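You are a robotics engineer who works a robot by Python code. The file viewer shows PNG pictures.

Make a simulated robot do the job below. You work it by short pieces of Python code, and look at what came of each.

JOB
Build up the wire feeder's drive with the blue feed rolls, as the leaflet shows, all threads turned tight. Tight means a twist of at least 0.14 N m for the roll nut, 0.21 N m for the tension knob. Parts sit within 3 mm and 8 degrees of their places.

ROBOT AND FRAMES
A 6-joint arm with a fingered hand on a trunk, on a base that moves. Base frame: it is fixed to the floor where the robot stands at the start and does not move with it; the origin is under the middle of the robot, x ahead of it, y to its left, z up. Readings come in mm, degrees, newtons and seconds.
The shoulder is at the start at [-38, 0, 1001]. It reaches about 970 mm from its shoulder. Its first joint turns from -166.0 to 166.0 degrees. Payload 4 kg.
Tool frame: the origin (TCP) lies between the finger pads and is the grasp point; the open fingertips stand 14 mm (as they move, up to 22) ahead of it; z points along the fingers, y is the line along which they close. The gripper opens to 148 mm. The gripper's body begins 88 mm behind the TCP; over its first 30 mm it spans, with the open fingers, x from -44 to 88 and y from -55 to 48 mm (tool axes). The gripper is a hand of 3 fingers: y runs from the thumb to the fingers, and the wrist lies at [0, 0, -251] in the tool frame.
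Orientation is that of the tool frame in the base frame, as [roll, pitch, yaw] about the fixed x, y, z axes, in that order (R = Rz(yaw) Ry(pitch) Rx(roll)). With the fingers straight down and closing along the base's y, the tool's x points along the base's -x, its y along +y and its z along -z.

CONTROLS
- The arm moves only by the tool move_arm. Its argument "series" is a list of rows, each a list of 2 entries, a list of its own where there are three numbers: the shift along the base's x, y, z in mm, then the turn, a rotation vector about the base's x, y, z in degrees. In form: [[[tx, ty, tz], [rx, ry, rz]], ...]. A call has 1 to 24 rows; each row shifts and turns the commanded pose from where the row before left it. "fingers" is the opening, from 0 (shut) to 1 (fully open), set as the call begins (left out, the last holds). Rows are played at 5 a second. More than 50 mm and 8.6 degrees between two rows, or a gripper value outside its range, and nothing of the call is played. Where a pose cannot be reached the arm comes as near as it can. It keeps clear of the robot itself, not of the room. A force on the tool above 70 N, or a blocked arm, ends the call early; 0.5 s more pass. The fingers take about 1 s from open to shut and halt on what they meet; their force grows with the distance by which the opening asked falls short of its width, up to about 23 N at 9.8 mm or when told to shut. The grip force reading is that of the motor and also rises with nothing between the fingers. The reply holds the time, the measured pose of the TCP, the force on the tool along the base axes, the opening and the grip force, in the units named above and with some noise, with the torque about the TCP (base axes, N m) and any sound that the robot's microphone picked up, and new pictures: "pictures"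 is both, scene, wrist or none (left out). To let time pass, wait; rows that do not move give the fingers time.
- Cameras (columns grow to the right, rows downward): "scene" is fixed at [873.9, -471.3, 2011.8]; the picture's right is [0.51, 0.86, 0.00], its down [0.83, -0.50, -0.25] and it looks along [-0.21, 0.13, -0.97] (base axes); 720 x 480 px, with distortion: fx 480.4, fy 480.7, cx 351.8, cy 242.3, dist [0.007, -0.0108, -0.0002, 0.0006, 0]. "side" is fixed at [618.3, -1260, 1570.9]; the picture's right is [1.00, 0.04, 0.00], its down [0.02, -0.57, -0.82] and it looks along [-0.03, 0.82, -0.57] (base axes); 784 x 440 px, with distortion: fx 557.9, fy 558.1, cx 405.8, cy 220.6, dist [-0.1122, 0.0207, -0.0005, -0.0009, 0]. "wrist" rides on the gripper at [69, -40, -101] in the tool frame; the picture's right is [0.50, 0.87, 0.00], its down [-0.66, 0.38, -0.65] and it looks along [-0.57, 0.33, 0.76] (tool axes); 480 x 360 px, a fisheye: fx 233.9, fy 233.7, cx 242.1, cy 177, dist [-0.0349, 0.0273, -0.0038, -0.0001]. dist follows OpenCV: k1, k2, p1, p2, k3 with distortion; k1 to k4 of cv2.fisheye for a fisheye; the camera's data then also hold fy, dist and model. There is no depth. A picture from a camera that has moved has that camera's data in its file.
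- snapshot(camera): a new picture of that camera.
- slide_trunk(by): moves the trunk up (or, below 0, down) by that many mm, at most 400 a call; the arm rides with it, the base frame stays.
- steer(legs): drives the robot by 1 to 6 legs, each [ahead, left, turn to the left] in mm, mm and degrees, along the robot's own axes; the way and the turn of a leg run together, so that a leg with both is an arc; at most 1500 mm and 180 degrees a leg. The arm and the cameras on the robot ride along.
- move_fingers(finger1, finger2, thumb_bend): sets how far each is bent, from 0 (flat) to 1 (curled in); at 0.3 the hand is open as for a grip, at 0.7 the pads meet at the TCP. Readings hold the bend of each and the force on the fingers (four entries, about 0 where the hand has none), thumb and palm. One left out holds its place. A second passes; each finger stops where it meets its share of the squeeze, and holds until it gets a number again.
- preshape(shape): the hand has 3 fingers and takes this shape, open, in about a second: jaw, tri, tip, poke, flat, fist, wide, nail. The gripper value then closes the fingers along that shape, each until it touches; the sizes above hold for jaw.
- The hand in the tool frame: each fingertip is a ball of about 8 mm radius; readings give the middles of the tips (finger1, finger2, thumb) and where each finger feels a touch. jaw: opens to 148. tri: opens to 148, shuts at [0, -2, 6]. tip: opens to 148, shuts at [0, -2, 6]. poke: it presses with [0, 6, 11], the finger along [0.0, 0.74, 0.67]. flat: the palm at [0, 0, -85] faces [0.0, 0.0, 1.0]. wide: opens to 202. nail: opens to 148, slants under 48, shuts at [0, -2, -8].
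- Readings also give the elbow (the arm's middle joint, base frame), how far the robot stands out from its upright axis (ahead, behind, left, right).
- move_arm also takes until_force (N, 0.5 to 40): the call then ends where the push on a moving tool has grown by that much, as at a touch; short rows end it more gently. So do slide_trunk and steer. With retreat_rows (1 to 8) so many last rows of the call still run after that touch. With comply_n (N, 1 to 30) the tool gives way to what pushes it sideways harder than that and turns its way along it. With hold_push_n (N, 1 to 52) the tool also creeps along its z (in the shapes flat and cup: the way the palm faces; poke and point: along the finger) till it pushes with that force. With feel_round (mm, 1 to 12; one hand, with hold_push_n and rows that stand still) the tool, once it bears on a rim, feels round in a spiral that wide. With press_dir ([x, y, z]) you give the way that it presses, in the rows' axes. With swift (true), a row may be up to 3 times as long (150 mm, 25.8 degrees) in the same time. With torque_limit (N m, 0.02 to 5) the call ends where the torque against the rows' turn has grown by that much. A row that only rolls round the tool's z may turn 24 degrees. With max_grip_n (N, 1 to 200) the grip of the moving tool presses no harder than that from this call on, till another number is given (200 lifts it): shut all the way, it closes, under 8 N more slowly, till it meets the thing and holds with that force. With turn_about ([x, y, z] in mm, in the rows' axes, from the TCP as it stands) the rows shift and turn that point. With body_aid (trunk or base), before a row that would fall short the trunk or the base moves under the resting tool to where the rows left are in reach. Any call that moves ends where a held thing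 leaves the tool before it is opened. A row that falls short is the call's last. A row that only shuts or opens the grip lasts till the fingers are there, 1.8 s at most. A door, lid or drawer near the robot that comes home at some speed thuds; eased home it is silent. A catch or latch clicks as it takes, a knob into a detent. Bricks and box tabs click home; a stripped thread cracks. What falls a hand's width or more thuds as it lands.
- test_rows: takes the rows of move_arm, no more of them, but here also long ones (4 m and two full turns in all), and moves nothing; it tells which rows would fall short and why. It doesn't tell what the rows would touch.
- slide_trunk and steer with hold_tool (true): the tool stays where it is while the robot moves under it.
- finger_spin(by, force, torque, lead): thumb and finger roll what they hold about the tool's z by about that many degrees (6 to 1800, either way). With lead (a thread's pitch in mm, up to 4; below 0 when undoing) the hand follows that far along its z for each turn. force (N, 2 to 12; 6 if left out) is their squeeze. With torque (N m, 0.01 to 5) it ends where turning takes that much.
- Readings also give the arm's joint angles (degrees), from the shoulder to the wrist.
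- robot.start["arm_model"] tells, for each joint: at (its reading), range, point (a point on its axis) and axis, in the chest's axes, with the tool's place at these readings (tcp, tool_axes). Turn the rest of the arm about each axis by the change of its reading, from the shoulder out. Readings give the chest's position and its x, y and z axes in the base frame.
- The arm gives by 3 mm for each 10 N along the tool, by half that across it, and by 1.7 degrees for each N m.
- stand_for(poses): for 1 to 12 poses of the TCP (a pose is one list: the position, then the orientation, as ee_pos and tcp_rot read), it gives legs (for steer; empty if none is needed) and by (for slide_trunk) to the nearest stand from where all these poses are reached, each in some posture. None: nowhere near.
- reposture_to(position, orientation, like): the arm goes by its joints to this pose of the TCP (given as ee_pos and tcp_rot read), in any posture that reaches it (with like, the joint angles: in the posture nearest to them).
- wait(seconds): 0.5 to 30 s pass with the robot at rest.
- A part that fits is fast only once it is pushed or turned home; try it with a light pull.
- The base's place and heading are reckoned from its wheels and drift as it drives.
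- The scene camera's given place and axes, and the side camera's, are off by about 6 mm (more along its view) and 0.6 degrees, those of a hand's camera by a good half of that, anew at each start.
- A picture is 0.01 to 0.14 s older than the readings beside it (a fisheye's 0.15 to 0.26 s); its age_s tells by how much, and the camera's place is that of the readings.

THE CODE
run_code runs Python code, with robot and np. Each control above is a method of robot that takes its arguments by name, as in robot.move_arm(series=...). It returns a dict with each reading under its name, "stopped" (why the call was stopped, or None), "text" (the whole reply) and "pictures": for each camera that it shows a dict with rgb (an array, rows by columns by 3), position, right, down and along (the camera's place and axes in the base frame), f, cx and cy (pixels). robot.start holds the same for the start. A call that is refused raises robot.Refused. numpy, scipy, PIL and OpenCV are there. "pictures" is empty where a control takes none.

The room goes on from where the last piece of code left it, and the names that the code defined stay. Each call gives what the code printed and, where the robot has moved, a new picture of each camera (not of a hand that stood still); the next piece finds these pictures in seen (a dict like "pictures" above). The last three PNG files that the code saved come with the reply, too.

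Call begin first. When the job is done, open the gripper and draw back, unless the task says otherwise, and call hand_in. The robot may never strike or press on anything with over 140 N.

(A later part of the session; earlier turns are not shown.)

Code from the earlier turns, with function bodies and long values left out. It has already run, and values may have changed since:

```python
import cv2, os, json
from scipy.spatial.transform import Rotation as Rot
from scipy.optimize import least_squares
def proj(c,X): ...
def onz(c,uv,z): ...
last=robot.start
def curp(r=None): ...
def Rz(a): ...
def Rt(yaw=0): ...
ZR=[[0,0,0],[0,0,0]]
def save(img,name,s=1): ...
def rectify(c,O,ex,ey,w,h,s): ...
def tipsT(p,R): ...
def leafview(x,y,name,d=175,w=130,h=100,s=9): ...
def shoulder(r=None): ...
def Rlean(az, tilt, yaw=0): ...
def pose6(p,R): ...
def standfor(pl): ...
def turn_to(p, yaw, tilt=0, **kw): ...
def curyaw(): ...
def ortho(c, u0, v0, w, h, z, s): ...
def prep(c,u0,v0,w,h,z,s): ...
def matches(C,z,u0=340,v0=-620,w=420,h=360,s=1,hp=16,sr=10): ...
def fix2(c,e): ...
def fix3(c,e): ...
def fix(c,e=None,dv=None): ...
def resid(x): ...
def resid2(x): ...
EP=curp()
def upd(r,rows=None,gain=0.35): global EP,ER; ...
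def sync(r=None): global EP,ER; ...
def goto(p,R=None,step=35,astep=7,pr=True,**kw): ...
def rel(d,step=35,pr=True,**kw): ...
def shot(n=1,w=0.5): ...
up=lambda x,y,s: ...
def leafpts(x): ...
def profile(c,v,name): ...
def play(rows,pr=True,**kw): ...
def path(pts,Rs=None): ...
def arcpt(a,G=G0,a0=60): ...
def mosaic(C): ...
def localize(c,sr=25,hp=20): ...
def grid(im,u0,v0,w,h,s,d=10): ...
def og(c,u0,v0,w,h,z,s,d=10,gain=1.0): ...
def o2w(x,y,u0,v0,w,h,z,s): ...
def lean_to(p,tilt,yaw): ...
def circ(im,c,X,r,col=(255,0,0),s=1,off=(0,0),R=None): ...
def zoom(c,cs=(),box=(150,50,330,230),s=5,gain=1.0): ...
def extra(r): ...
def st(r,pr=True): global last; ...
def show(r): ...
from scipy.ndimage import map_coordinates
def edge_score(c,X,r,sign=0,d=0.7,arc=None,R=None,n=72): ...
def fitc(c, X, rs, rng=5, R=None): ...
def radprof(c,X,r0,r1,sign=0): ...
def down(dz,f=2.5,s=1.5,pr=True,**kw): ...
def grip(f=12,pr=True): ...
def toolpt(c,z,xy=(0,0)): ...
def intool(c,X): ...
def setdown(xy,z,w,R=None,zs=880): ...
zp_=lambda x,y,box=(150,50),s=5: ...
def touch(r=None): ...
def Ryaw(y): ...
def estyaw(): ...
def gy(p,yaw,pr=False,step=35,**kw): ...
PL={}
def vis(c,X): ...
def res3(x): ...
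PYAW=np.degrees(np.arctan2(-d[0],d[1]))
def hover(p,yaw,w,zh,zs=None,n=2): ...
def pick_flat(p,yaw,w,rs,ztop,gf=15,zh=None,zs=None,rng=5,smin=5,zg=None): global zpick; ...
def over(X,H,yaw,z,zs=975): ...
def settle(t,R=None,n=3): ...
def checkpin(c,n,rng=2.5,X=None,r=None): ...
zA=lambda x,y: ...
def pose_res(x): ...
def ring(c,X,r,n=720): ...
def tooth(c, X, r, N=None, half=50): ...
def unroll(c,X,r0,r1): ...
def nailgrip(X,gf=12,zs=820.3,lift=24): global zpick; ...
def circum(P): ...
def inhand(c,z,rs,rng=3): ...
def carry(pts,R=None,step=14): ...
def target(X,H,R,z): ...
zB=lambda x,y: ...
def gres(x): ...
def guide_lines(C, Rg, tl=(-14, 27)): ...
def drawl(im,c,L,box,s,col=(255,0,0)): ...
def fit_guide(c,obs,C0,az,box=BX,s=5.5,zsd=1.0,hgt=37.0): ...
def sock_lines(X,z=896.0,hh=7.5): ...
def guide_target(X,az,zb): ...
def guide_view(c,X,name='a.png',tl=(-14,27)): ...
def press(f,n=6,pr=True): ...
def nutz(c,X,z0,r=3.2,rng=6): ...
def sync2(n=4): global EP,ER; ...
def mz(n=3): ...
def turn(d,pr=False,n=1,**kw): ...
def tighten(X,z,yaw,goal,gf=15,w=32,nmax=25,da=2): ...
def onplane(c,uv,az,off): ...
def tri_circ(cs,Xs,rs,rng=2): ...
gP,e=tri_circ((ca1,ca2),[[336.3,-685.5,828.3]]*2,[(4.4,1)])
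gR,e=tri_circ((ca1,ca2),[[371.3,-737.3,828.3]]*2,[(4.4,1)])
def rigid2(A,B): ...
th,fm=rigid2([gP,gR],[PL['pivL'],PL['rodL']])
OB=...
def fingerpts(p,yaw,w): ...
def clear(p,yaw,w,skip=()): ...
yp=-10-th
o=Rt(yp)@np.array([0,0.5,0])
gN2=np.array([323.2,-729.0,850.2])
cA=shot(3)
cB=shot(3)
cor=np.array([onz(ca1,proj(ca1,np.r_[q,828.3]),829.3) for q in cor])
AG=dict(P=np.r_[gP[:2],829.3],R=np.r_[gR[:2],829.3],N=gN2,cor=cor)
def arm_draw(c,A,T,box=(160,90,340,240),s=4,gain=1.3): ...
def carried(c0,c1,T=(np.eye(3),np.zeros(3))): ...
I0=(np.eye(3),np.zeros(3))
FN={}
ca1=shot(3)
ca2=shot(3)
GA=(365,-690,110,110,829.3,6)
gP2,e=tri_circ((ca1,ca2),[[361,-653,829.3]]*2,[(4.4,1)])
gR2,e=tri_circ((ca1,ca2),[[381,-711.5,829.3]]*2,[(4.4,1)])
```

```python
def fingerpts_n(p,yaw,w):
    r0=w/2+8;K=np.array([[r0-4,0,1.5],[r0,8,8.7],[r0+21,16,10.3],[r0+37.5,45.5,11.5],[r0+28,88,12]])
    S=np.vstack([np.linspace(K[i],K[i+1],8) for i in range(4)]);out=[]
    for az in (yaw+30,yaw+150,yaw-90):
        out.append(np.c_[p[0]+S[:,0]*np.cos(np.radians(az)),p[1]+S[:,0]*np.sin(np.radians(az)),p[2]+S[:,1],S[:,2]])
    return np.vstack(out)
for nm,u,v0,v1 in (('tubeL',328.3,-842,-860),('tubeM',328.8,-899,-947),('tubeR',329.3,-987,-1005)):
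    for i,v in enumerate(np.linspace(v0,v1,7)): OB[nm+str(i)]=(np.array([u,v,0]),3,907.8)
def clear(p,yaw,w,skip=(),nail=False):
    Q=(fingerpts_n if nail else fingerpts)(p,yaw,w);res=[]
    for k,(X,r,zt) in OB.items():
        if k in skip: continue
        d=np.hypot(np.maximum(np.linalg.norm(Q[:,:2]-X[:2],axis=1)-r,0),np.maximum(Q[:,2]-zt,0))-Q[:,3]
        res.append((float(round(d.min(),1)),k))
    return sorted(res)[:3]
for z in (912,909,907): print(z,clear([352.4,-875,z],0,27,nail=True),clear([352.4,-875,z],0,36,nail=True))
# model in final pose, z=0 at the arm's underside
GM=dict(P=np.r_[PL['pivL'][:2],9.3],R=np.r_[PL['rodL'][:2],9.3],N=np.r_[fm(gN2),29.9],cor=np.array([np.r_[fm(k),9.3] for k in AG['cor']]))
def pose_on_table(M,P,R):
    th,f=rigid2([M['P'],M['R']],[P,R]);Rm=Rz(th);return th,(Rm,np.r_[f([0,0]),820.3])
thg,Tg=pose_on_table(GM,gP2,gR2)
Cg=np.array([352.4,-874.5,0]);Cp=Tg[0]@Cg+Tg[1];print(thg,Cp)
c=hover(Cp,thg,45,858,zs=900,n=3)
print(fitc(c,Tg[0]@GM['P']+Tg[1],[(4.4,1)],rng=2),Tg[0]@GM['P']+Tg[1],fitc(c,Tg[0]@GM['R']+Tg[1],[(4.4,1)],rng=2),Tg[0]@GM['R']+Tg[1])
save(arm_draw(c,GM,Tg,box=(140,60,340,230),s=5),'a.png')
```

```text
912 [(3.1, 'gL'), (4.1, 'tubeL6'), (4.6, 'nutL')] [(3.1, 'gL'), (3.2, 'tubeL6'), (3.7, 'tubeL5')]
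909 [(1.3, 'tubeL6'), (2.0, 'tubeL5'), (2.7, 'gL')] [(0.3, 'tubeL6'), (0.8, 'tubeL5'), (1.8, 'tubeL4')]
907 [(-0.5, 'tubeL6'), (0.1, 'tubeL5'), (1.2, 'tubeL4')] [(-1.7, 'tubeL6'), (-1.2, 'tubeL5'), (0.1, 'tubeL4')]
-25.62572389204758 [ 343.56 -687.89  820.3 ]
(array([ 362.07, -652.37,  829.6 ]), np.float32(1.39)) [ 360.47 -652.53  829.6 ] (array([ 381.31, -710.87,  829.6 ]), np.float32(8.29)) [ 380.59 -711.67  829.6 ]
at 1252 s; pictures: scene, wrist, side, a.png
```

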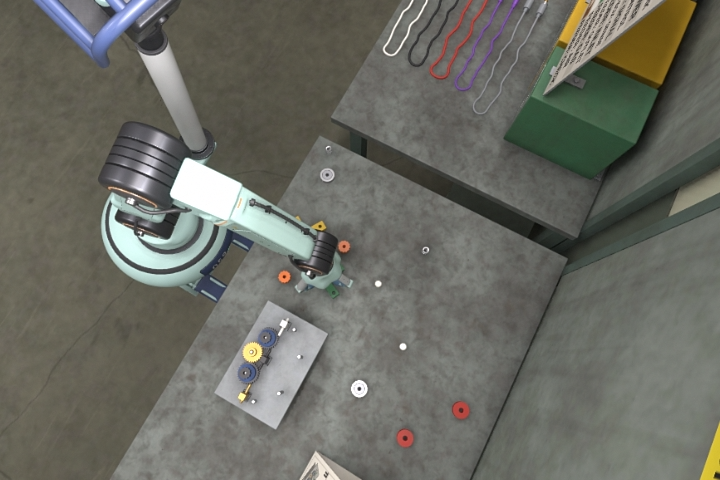

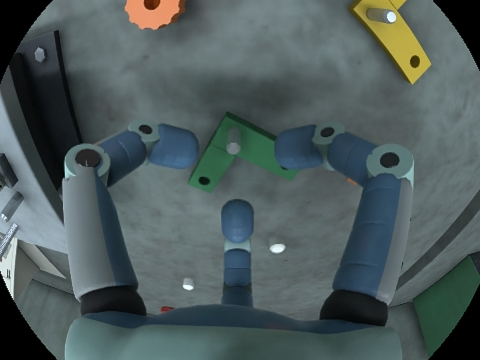

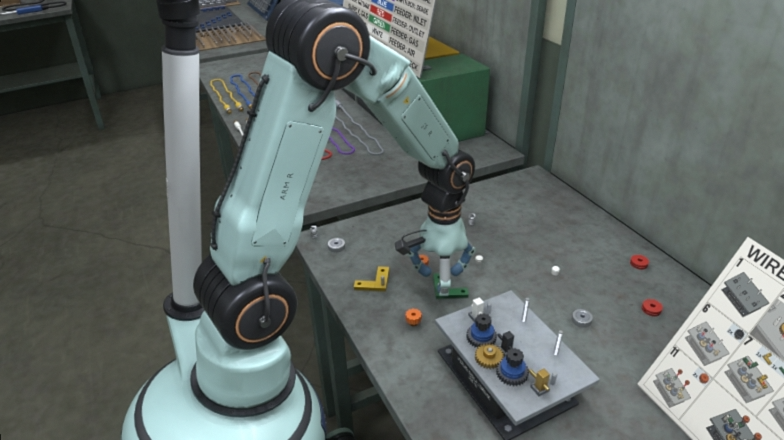

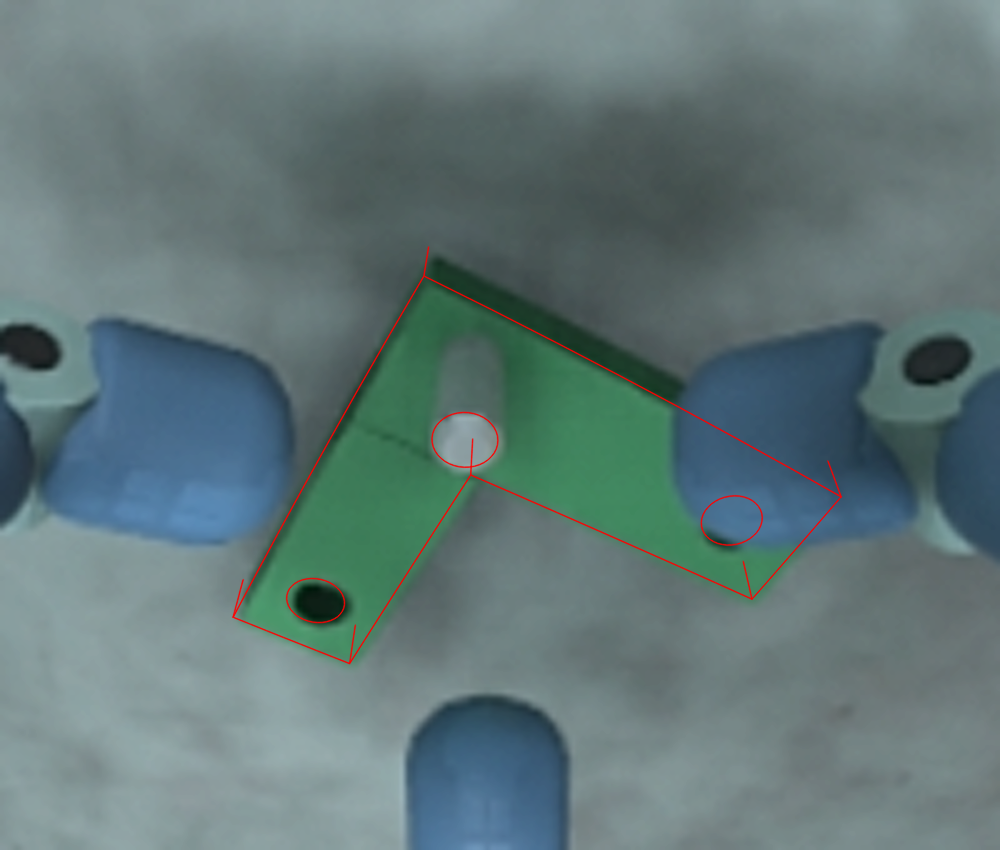

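```python
Tg=(Tg[0],Tg[1]+[0.7,0.7,0]);Cp=Tg[0]@Cg+Tg[1]
goto([Cp[0],Cp[1],833],step=6,pr=False,until_force=4)
r=down(14,f=3)
r=play([ZR]*7,fingers=0.0,max_grip_n=12,hold_push_n=3)
r=st(robot.wait(seconds=0.5),False);EP[2]=curp()[2];zpick=EP[2];print(zpick,last['fingertips'],touch())
cA=shot(3)
if min(last['finger forces'][0],last['finger forces'][1],last['finger forces'][4])>2:
    rel([0,0,24],step=6,pr=False);st(robot.wait(seconds=1.5),False)
cB=shot(3);print(touch(),last['finger forces'],last['fingertips'],mz(3))
bxa=(150,90,330,240)
save(np.hstack([arm_draw(cA,GM,Tg,bxa),arm_draw(cB,GM,carried(cA,cB,Tg),bxa)]),'a.png')
```

```text
t1255 P [ 345.  -688.   819.6] E [ 344.5 -687.5  819.5] F [-0.  -0.4  2.2] M [ 0.01  0.   -0.01] w 47.3 ff [1.0, 0.9, 0.0, 0.0, 0.0, 0.0] 
t1258 P [ 344.5 -687.9  819.1] E [ 344.5 -687.7  819.4] F [ 0.1 -0.2  2.1] M [-0.03 -0.11  0.01] w 27.4 ff [9.3, 15.8, 0.1, 0.0, 7.0, 0.0] 
819.1 [[17.2, 9.4, -9.4], [-17.4, 9.8, -9.1], [-0.2, -20.8, -9.4]] ['touch: [[12.8, 9.6, -9.1], [-13.3, 9.4, -3.3], [0.6, -15.0, -9.0]]']
['touch: [[10.2, 10.2, -9.4], [-14.4, 8.7, -3.6], [-1.1, -15.4, -8.0]]'] [8.7, 13.3, 0.0, 0.0, 5.7, 0.0] [[15.8, 10.6, -9.9], [-19.1, 9.6, -8.2], [-0.2, -20.8, -9.4]] (array([0.01, 0.01, 0.01]), array([ 0.17, -0.23, -0.42]))
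at 1263 s; pictures: scene, wrist, side, a.png
```

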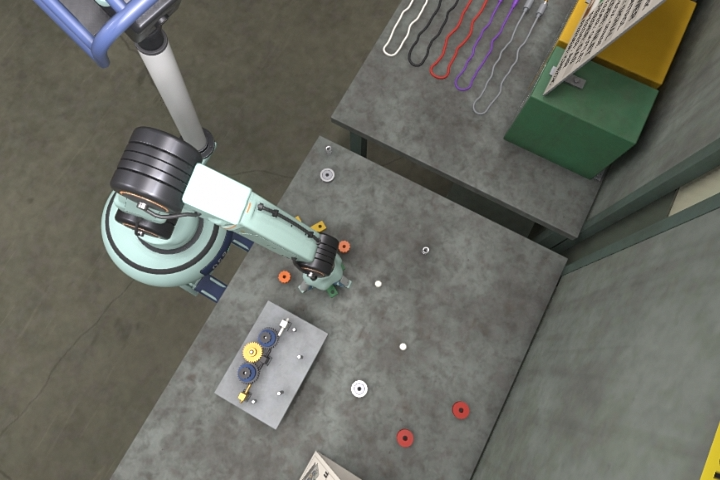

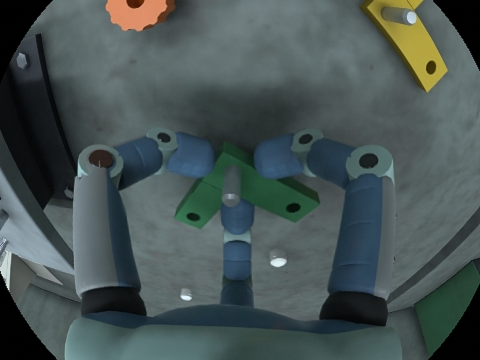

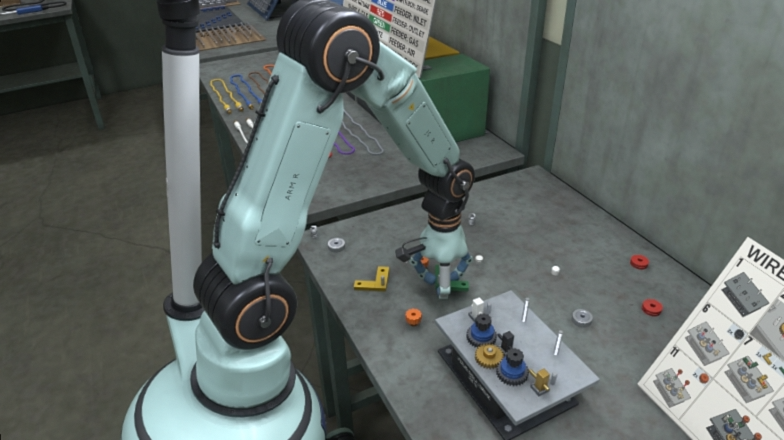

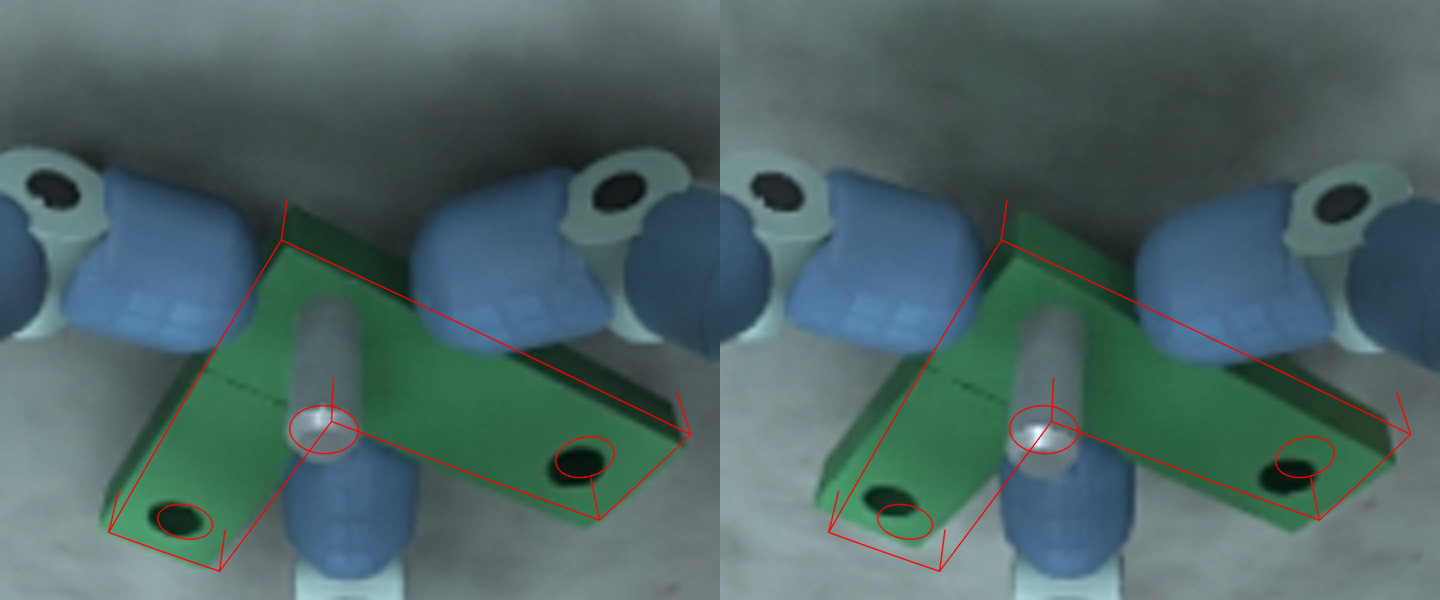

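```python
st(robot.wait(seconds=4),False)
cC=shot(3);print(touch(),last['finger forces'],last['fingertips'])
bxa=(165,130,330,240)
save(zoom(cC,box=bxa,s=8,gain=1.8),'a.png')
d=np.abs(cC['rgb'].astype(int)-cB['rgb'])[130:240,165:330].max(2);save(np.clip(d*8,0,255).astype(np.uint8),'b.png',4)
```

```text
['touch: [[11.4, 9.6, -9.2], [-13.2, 9.9, -3.7], [-0.3, -15.4, -9.2]]'] [8.7, 14.2, 0.0, 0.0, 4.4, 0.1] [[17.2, 10.0, -8.8], [-18.3, 11.1, -9.2], [-0.2, -20.8, -9.4]]
at 1268 s; pictures: scene, wrist, side, a.png, b.png
```

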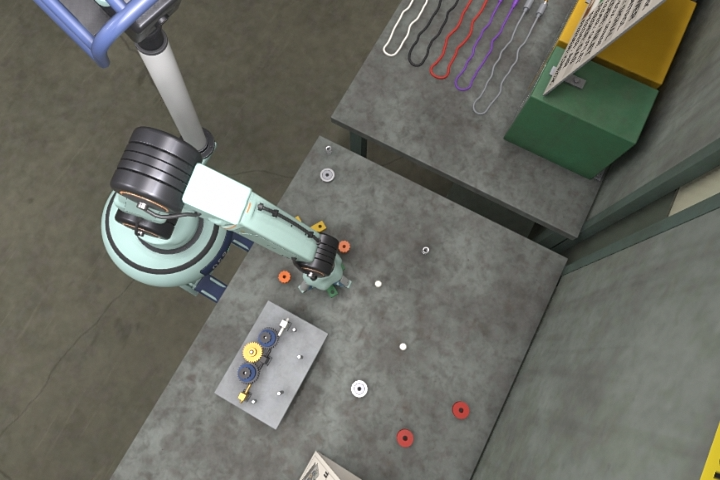

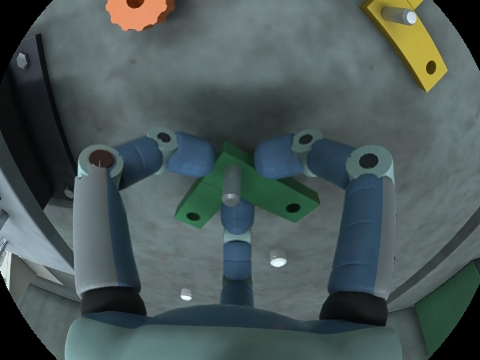

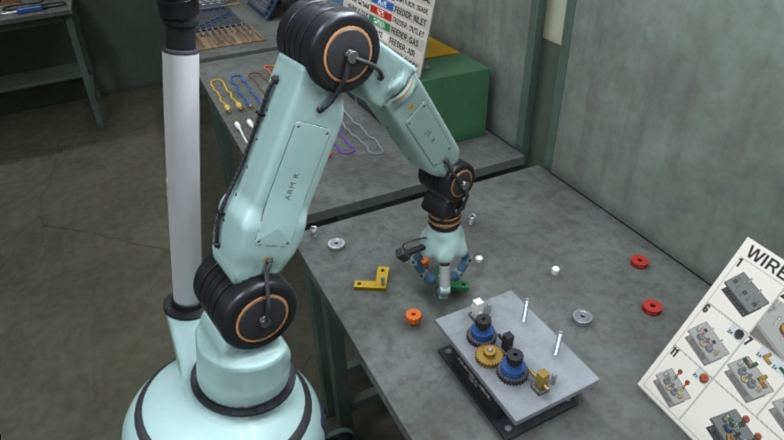

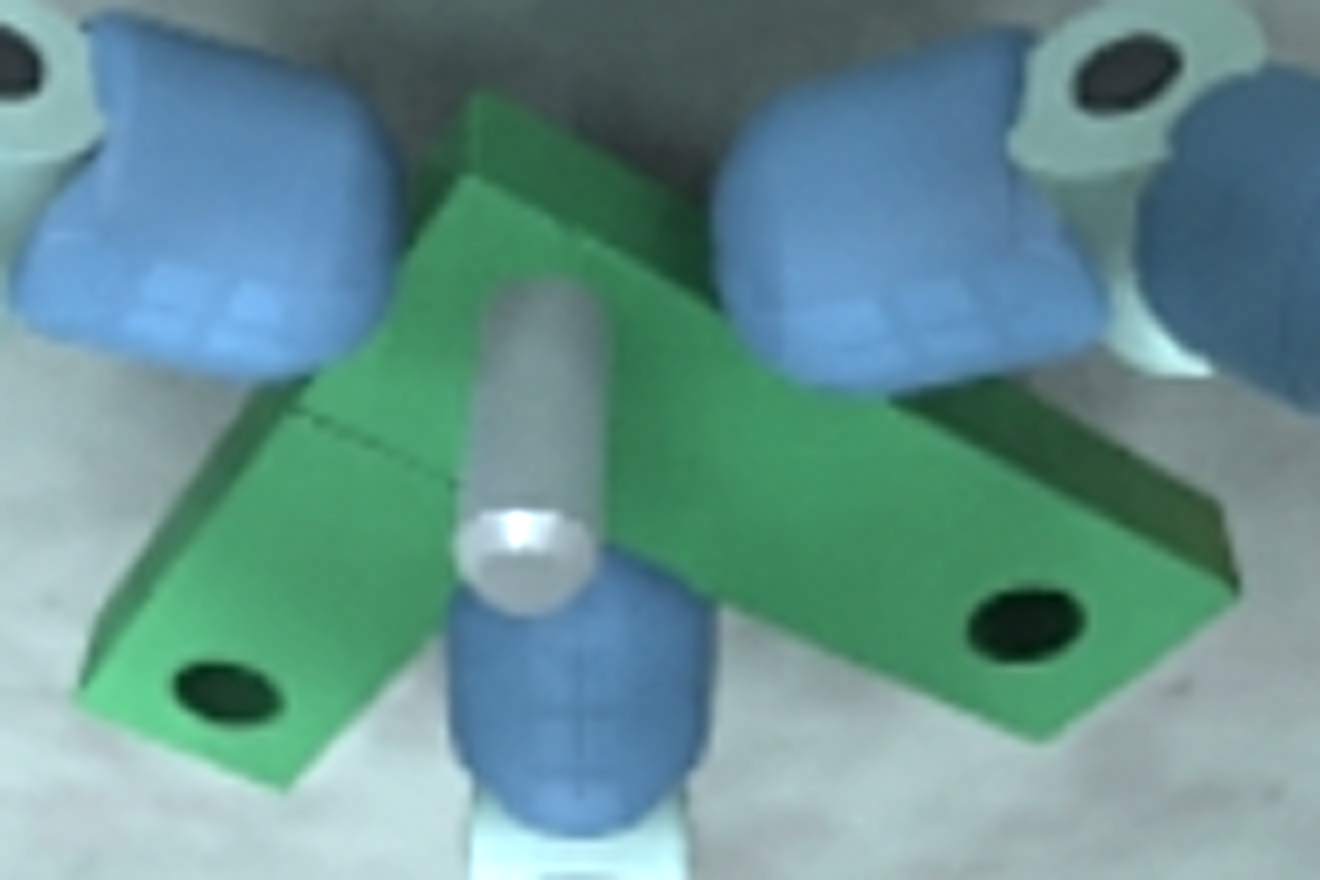

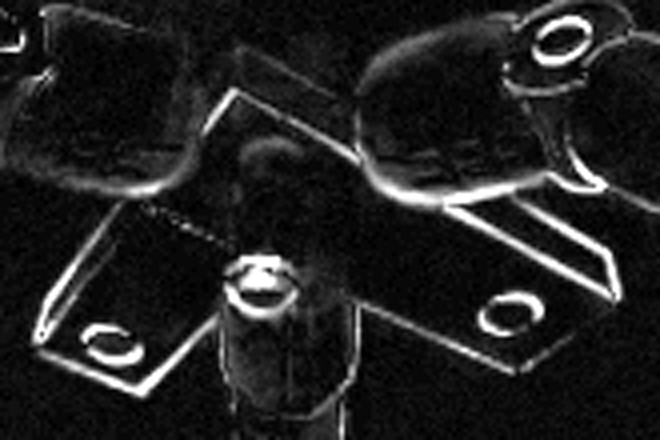

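```python
def fit_arm(c,obs,T0,box,s,prior=None):
    R0,t0=T0;piv=R0@np.r_[np.mean([m for m,_ in obs],0)]+t0
    def pose(x):
        Rm=Rot.from_rotvec(x[3:],degrees=True).as_matrix();return Rm@R0,Rm@(t0-piv)+piv+x[:3]
    def f(x):
        Rm,t=pose(x);return np.ravel([(proj(c,Rm@np.array(m)+t)-(zp_(*uv,box[:2],s) if s else uv))/0.3 for m,uv in obs])
    s_=least_squares(f,np.zeros(6),loss='soft_l1');print('fit',s_.x.round(2),'res',s_.fun.round(1));return pose(s_.x)
def arm_report(c,M,T):
    Rm,t=T;n=Rm[:,2];print('tilt',np.degrees(np.arccos(n[2])).round(1),'toward az',np.degrees(np.arctan2(n[1],n[0])).round(0),'yaw',np.degrees(np.arctan2(Rm[1,0]-Rm[0,1],Rm[0,0]+Rm[1,1])).round(2))
    for k in 'PRN': print(k,(Rm@M[k]+t).round(2),intool(c,Rm@M[k]+t).round(2))
K=GM['cor'];dz=np.array([0,0,9.3])
obs=[(K[0],(1042,746)),(K[1],(1242,592)),(K[1]-dz,(1222,505)),(K[2],(470,176)),(K[2]-dz,(482,88)),(K[3],(76,697)),(K[4],(286,794)),(GM['P'],(1026,626)),(GM['R'],(228,692)),(GM['N'],(526,570))]
T1=fit_arm(cC,obs,carried(cA,cC,Tg),bxa,8);arm_report(cC,GM,T1)
save(arm_draw(cC,GM,T1,bxa,s=7,gain=1.8),'a.png')
```

```text
fit [ 1.5  -0.71 -0.5   1.68  3.05 -3.82] res [ 1.1 -0.8 -1.2  2.5 -1.9  0.6 -1.5 -0.3 -0.2 -1.  -0.4  1.4  1.2 -2.7  1.   0.3  0.1 -0.   1.1  0.1]
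tilt 3.5 toward az -30.0 yaw -29.42
P [ 364.66 -652.54  853.23] [ -3.05  40.19 -10.74]
R [ 380.75 -712.84  850.53] [-43.48  -7.35  -7.99]
N [ 339.4  -689.98  874.04] [  3.68  -4.5  -31.49]
at 1268 s; pictures: a.png
```

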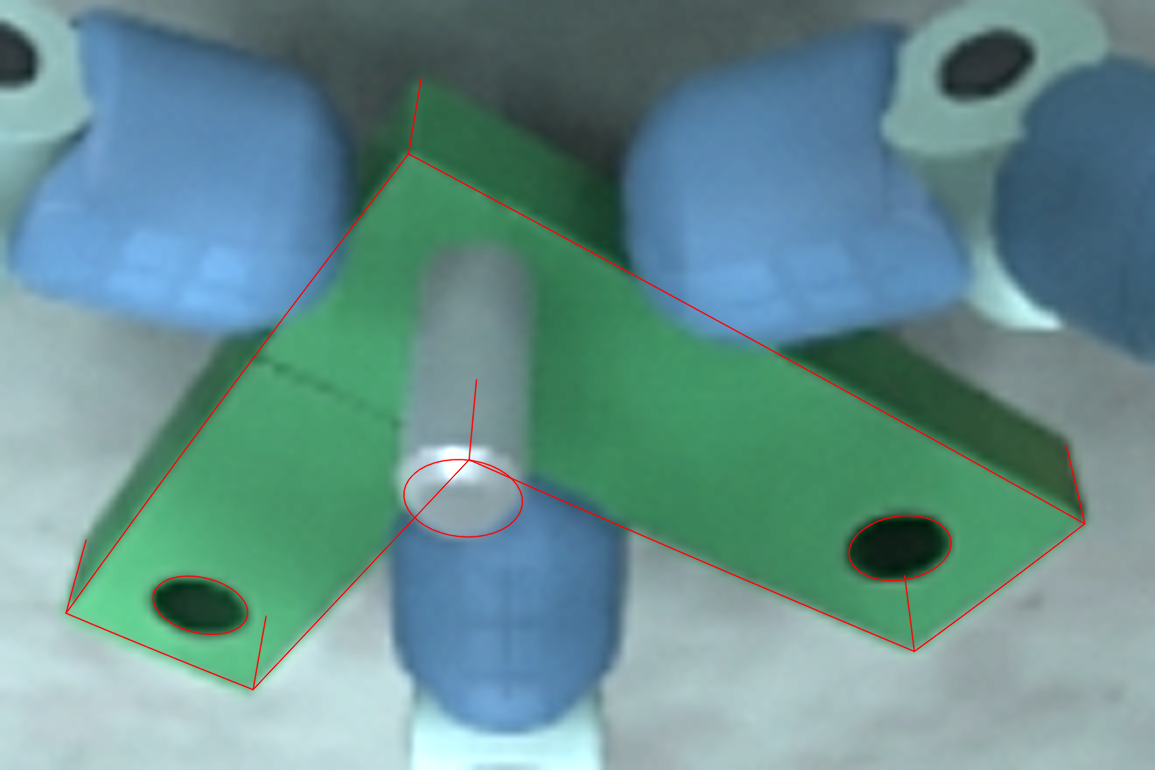

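```python
def arm_edges(M):
    K=M['cor'];dz=np.array([0,0,9.3]);E=[]
    def seg(a,b,n):
        for s in np.linspace(0.06,0.94,n): E.append((a+(b-a)*s,(b-a)/np.linalg.norm(b-a)))
    for i in range(6): seg(K[i],K[i-1],int(np.linalg.norm(K[i]-K[i-1])/2))
    for i in (2,3): seg(K[i]-dz,K[i-1]-dz,22)
    for i in (1,2): seg(K[i],K[i]-dz,5)
    for k in 'PR':
        for a in np.linspace(0,2*np.pi,20,endpoint=False): E.append((M[k]+4.35*np.array([np.cos(a),np.sin(a),0]),np.array([-np.sin(a),np.cos(a),0])))
    return np.array([e[0] for e in E]),np.array([e[1] for e in E])
def track_arm(c,M,T,its=4,sr=2.5,zpri=None):
    P,D=arm_edges(M);f=cv2.GaussianBlur(c['rgb'].astype(np.float32),(0,0),0.5)
    blue=((f[...,2]-f[...,0]>28)&(f[...,2]>f[...,1]+6)).astype(np.uint8);blue=cv2.dilate(blue,np.ones((3,3),np.uint8))
    for it in range(its):
        Rm,t=T;X=P@Rm.T+t;uv=proj(c,X);d=proj(c,X+0.5*D@Rm.T)-uv;n=np.c_[-d[:,1],d[:,0]]/np.linalg.norm(d,axis=1)[:,None]
        ss=np.arange(-sr,sr+.01,0.1);Q=uv[:,None]+n[:,None]*ss[None,:,None]
        V=np.stack([map_coordinates(f[...,k],[Q[...,1],Q[...,0]],order=3,mode='nearest') for k in range(3)],-1)
        G=np.linalg.norm(np.gradient(V,axis=1),axis=2)*10;j=G.argmax(1)
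        pin=proj(c,np.linspace(M['N'],np.r_[M['N'][:2],9.3],12)@Rm.T+t)
        ok=(j>1)&(j<len(ss)-2)&(G.max(1)>5)&(map_coordinates(blue,[Q[...,1],Q[...,0]],order=0).max(1)==0)&(np.linalg.norm(uv[:,None]-pin[None],axis=2).min(1)>11)
        tg=(uv+n*ss[j][:,None])[ok];Pk=P[ok];nk=n[ok];piv=X.mean(0);R0,t0=T
        def pose(x):
            Rr=Rot.from_rotvec(x[3:],degrees=True).as_matrix();return Rr@R0,Rr@(t0-piv)+piv+x[:3]
        def fr(x):
            Rm,t=pose(x);r=((proj(c,Pk@Rm.T+t)-tg)*nk).sum(1)/0.25
            return r
        s_=least_squares(fr,np.zeros(6),loss='soft_l1');T=pose(s_.x);sr=max(1.5,sr*0.7)
    print('track n',ok.sum(),'med',np.median(np.abs(s_.fun)).round(2));return T
T2=track_arm(cC,GM,T1);arm_report(cC,GM,T2)
TA=track_arm(cA,GM,Tg);print('on the table:');arm_report(cA,GM,TA)
def arm_target(c,T,z):
    # tool pose that brings the model to its place, underside at z
    Rh=c['R'].T@T[0];th_=c['R'].T@(T[1]-c['p']);R=Rh.T;return np.array([0,0,z])-R@th_,R
t,R=arm_target(cC,T2,950);print(t,Rot.from_matrix(R@Rt(0).T).as_rotvec(degrees=True))
ok=carry([[EP[0],EP[1],965],[t[0],t[1],965],t],R,step=14)
sync2(2);c=shot(3);print(touch(),last['finger forces'])
T3=track_arm(c,GM,carried(cC,c,T2),sr=3.5);arm_report(c,GM,T3);print(PL['pivL'],PL['rodL'])
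im=arm_draw(c,GM,T3,(150,110,340,250),s=6,gain=1.4)
for X in (PL['rodL'],PL['pivL'],np.r_[PL['shL'][:2],934]): circ(im,c,X,3,(255,255,0),6,(150,110))
save(im,'a.png')
```

```text
track n 163 med 0.79
tilt 3.0 toward az -28.0 yaw -29.43
P [ 364.21 -652.57  853.48] [ -2.66  39.97 -10.99]
R [ 380.31 -712.89  851.25] [-43.1   -7.59  -8.71]
N [ 338.83 -689.88  874.38] [  4.24  -4.66 -31.84]
track n 162 med 0.77
on the table:
tilt 0.7 toward az 5.0 yaw -27.8
P [ 362.7  -652.55  830.22] [ -1.34  39.53 -11.16]
R [ 380.56 -712.41  830.06] [-43.2   -6.84 -10.96]
N [ 337.68 -690.06  851.19] [  5.13  -5.12 -32.08]
[ 353.06 -875.36  948.31] [-0.09 -3.01  3.99]
['touch: [[11.7, 9.2, -9.5], [-12.8, 10.7, -4.4], [-0.3, -14.9, -9.0]]'] [9.0, 13.9, 0.1, 0.0, 3.8, 0.0]
track n 167 med 0.77
tilt 0.1 toward az -14.0 yaw 0.24
P [ 352.04 -833.94  958.7 ] [ -2.28  40.24 -10.74]
R [ 395.94 -878.39  958.64] [-43.16  -6.94  -8.37]
N [ 347.38 -878.97  979.29] [  4.19  -4.47 -31.54]
[ 352.36 -835.31  911.07] [ 396.07 -879.93  939.56]
at 1276 s; pictures: scene, wrist, side, a.png
```

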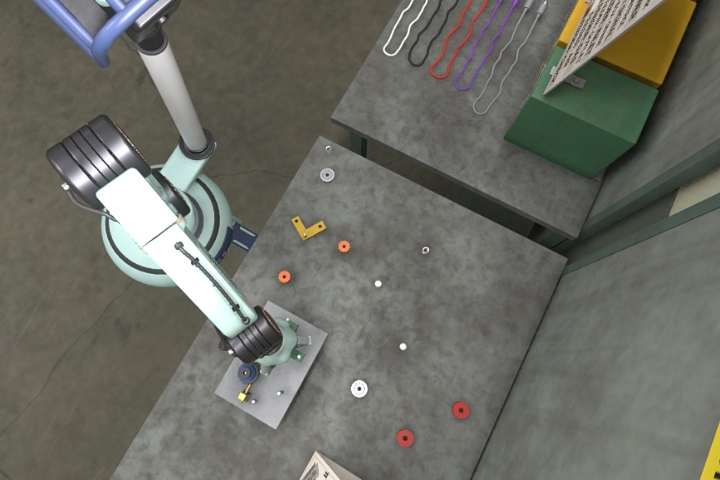

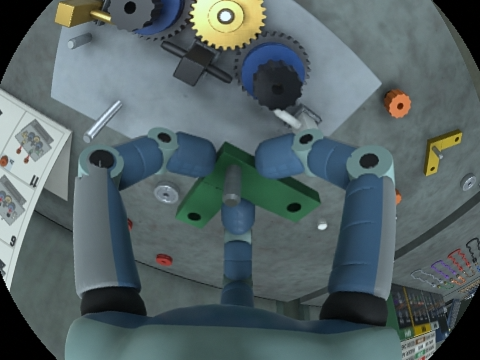

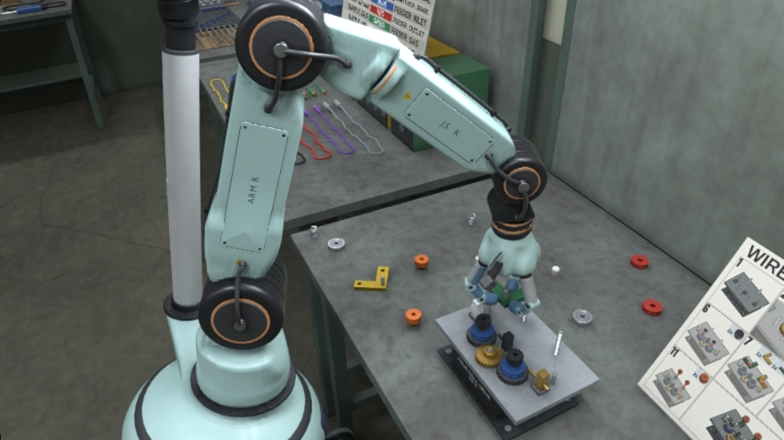

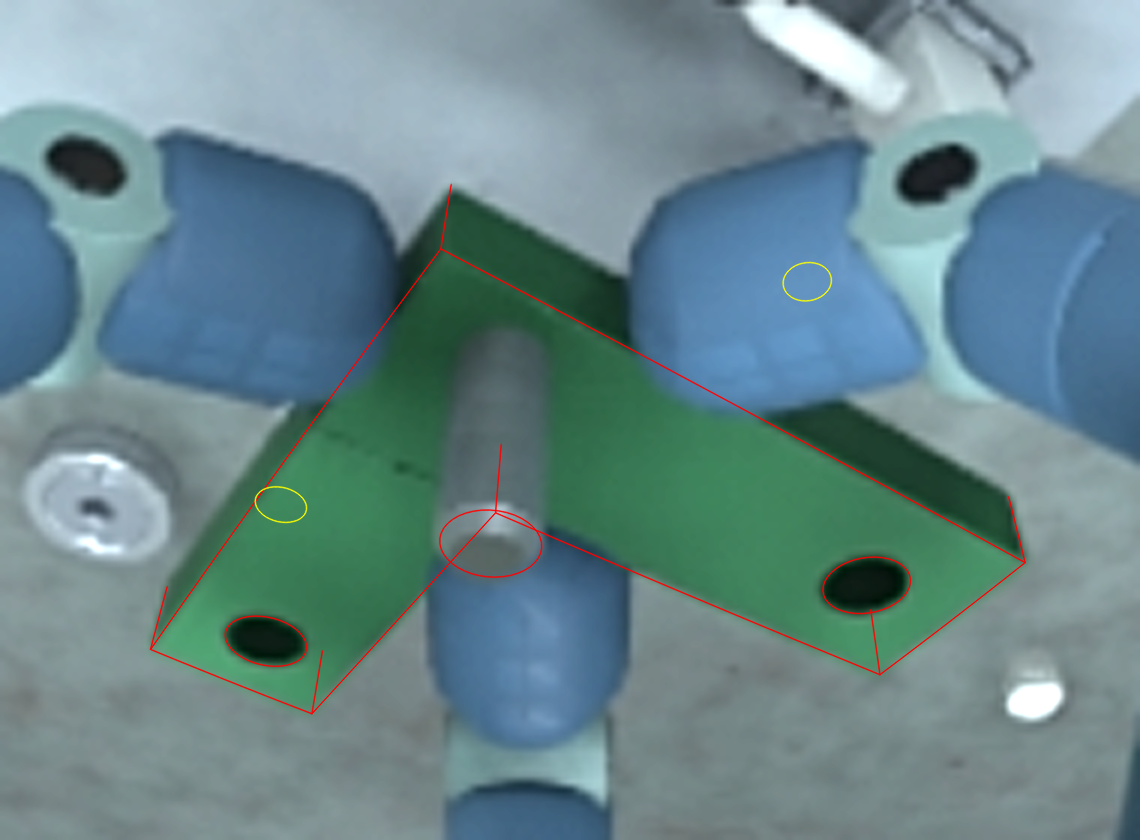

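```python
FE={'nutL':(np.r_[PL['shL'][:2],934.0],[(3.2,1)]),'nutR':(np.r_[PL['shR'][:2],934.0],[(3.2,1)]),'shM':(PL['shM'],[(3.0,-1)]),'rodR':(PL['rodR'],[(3,0)]),'rodL':(PL['rodL'],[(3,0)])}
def plate_fix(c,keys):
    D=[]
    for k in keys:
        X,rs=FE[k];Xf,s=fitc(c,X,rs,rng=2.4);print(k,(Xf-X)[:2].round(2),s);D.append((Xf-X)[:2])
    return np.median(D,0)
d=plate_fix(c,['nutL','nutR','shM','rodR']);print(d)
im=zoom(c,[(FE[k][0],3) for k in FE],box=(60,0,340,160),s=4,gain=1.3);save(im,'a.png')
```

```text
nutL [-0.08  0.8 ] 4.32
nutR [-0.63  0.55] 11.6
shM [-0.55  0.55] 15.85
rodR [-0.72  0.17] 7.15
[-0.59  0.55]
at 1276 s; pictures: a.png
```

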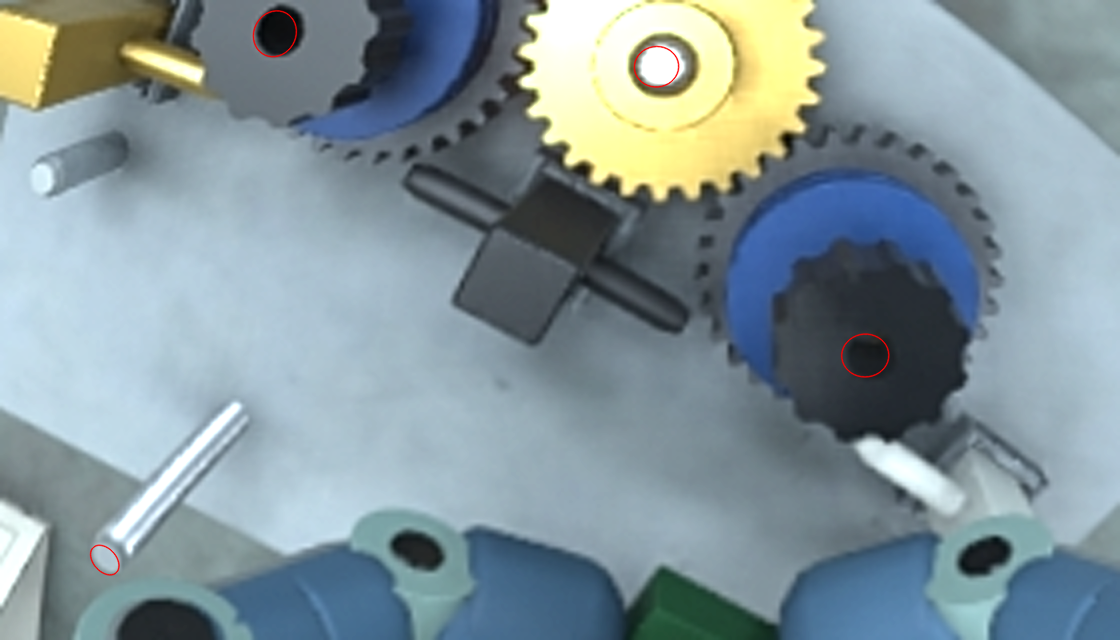

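```python
rel([-0.5,-1.0,-6],step=3,pr=False)
r=play([[[0,0,-1.2],[0,0,0]]]*23,until_force=2.5,comply_n=1.5)
sync2(2);c3=c;c=shot(3);print(touch(),last['finger forces'],mz(2))
T4=track_arm(c,GM,carried(c3,c,T3),sr=3);arm_report(c,GM,T4)
d=plate_fix(c,['nutR','shM','rodL','rodR']);print(d)
im=arm_draw(c,GM,T4,(150,110,340,250),s=6,gain=1.4)
for X in (PL['rodL'],PL['pivL']): circ(im,c,X+np.r_[d,0],3,(255,255,0),6,(150,110))
save(im,'a.png')
```

```text
t1282 P [ 354.5 -876.7  914.4] E [ 353.4 -875.8  914.5] F [-0.6 -0.9 -0.2] M [ 0.02 -0.03 -0.05] w 26.7 ff [9.1, 12.2, 0.0, 0.0, 7.4, 0.0] 
['touch: [[10.8, 10.0, -8.1], [-13.6, 8.6, -5.8], [-0.6, -14.8, -8.5]]'] [8.8, 12.0, 0.1, 0.0, 7.3, 0.0] (array([-0.03,  0.02,  0.  ]), array([-0.42, -0.02, -0.28]))
track n 141 med 0.75
tilt 2.8 toward az 20.0 yaw -0.38
P [ 354.4  -836.49  925.27] [ -3.08  40.12 -10.77]
R [ 397.79 -881.41  924.06] [-43.36  -7.49  -7.27]
N [ 350.19 -881.1   946.84] [  2.86  -4.2  -32.52]
nutR [ 1.6  -1.05] 11.45
shM [ 1.6 -0.8] 16.26
rodL [ 2.51 -0.55] 5.64
rodR [ 2.27 -1.14] 7.14
[ 1.94 -0.92]
at 1285 s; pictures: scene, wrist, side, a.png
```

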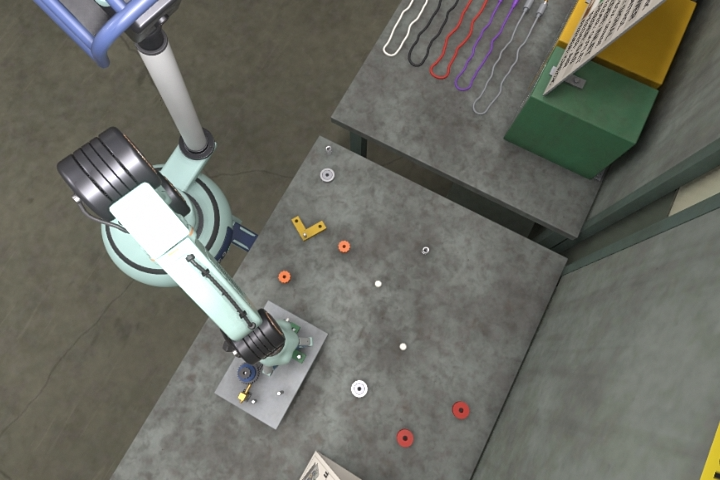

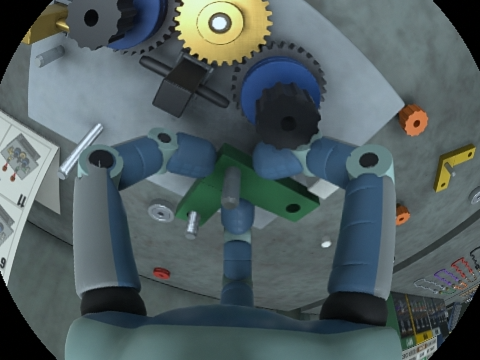

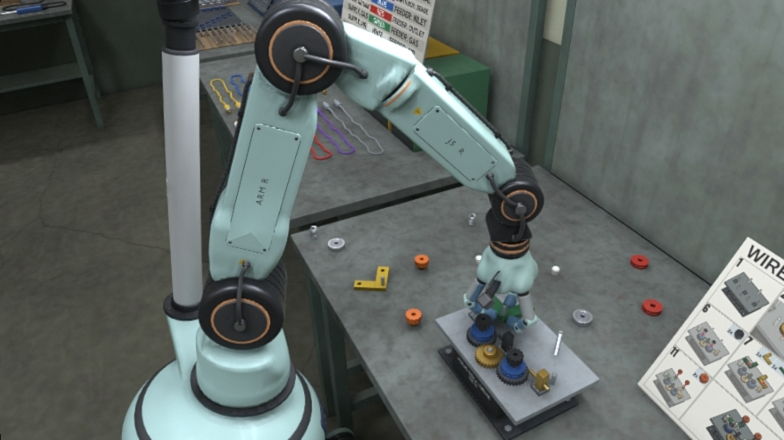

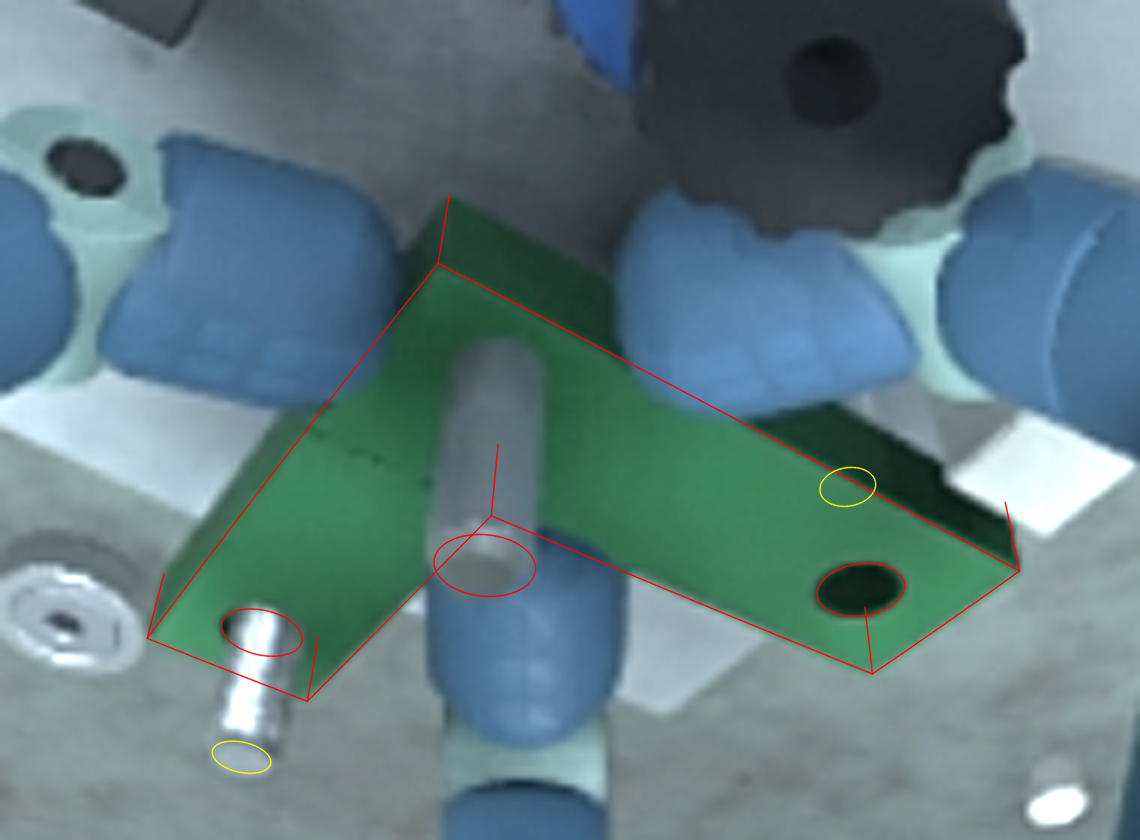

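```python
r=play([[[0,0,-0.65],[0,0,0]]]*10,until_force=2.0)
print(touch(),mz(2))
c4=c;c=shot(2)
im1=zoom(c,box=(150,110,340,250),s=4,gain=1.4)
if not r['stopped']:
    r=play([ZR]*3,fingers=35/148);print(extra(r))
    c=shot(2)
im2=zoom(c,box=(150,110,340,250),s=4,gain=1.4)
save(np.hstack([im1,im2]),'a.png')
```

```text
t1287 P [ 353.5 -874.5  908. ] E [ 354.1 -875.9  908. ] F [-0.9  0.4 -0.1] M [ 0.02 -0.   -0.01] w 26.7 ff [9.3, 12.7, 0.0, 0.1, 7.1, 0.0] 
['touch: [[10.8, 10.1, -7.9], [-14.3, 9.2, -4.7], [-0.5, -14.9, -7.8]]'] (array([-0.  ,  0.  , -0.02]), array([-0.47,  0.12, -0.43]))
t1290 P [ 353.5 -874.6  908.3] E [ 353.9 -875.5  908.1] F [-0.2  0.1 -0.2] M [0.02 0.07 0.01] w 34.2 ff [0.6, 0.0, 0.0, 0.1, 0.0, 0.0] 
[]
at 1291 s; pictures: scene, wrist, side, a.png
```

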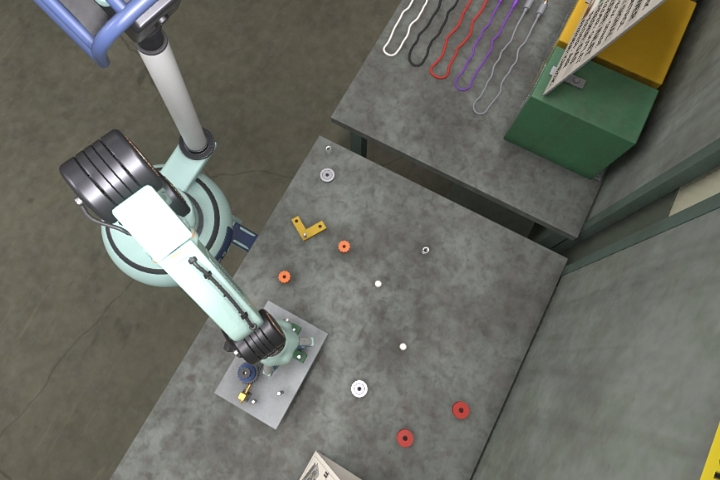

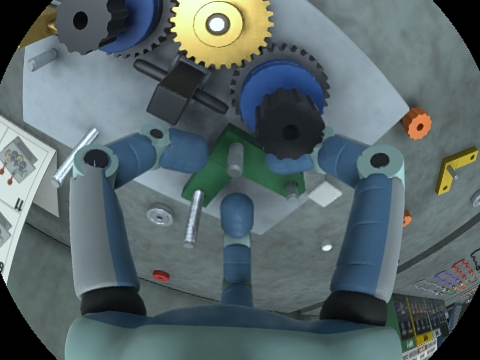

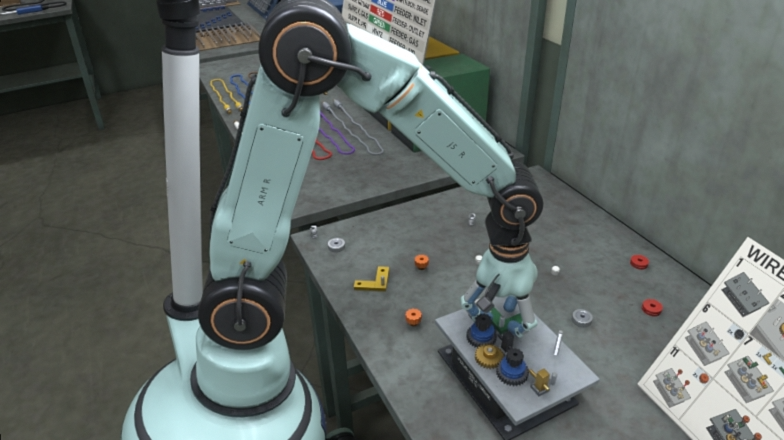

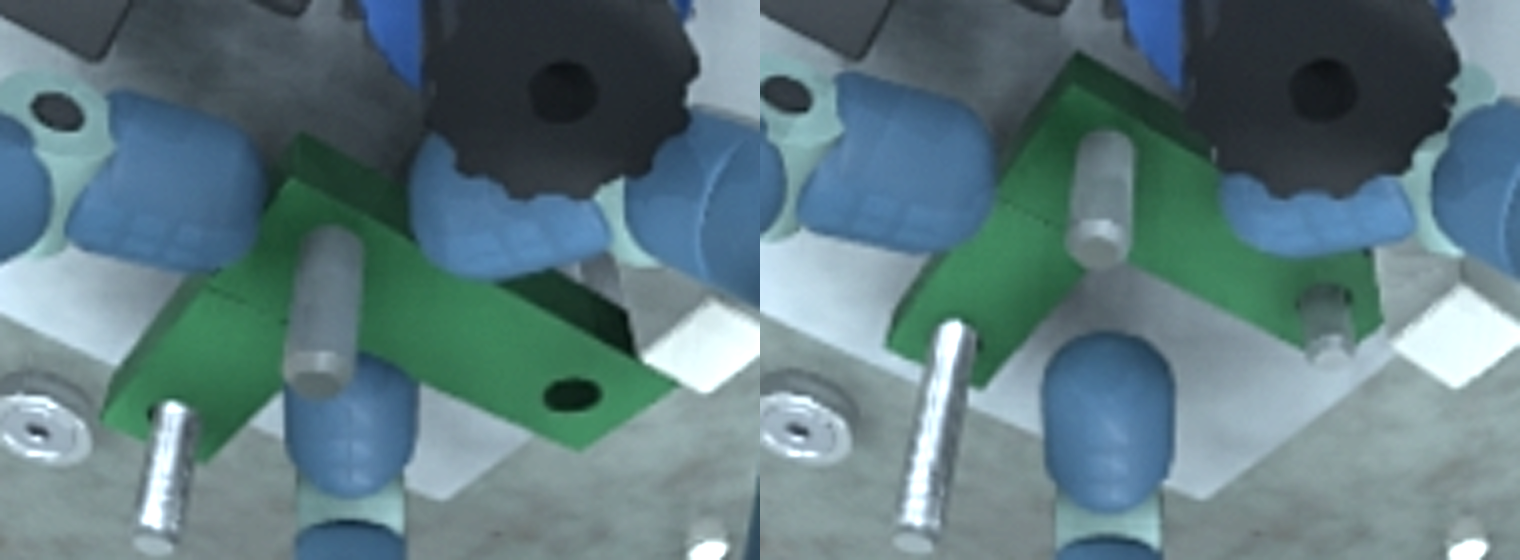

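```python
rel([0,0,8],step=2,pr=False,until_force=3)
rel([0,0,50],step=10,pr=False)
goto([350,-875,975],Rt(-20),fingers=0.6,pr=False)
c=shot(3);d=plate_fix(c,['nutL','nutR','shM','rodL']);print(d)
Tf=(np.eye(3),np.r_[d,888.4])
T5=track_arm(c,GM,Tf,sr=3);arm_report(c,GM,T5)
bx=(150,40,340,190)
im=arm_draw(c,GM,Tf,bx,s=6,gain=1.3)
drawl(im,c,guide_lines(np.r_[PL['sqL'][:2]+d,925],Rz(-90+PYAW)),bx,6,(255,255,0))
save(im,'a.png')
```

```text
nutL [1.18 0.08] 5.72
nutR [ 0.33 -0.42] 10.76
shM [ 0.25 -0.08] 14.54
rodL [ 0.64 -0.47] 5.19
[ 0.48 -0.25]
track n 169 med 1.16
tilt 1.4 toward az 96.0 yaw -0.43
P [ 352.14 -835.41  900.16] [11.68 38.02 74.51]
R [ 395.52 -880.35  901.34] [-44.45  10.63  73.4 ]
N [ 346.88 -879.87  921.82] [ 1.39 -5.55 52.86]
at 1295 s; pictures: scene, wrist, side, a.png
```

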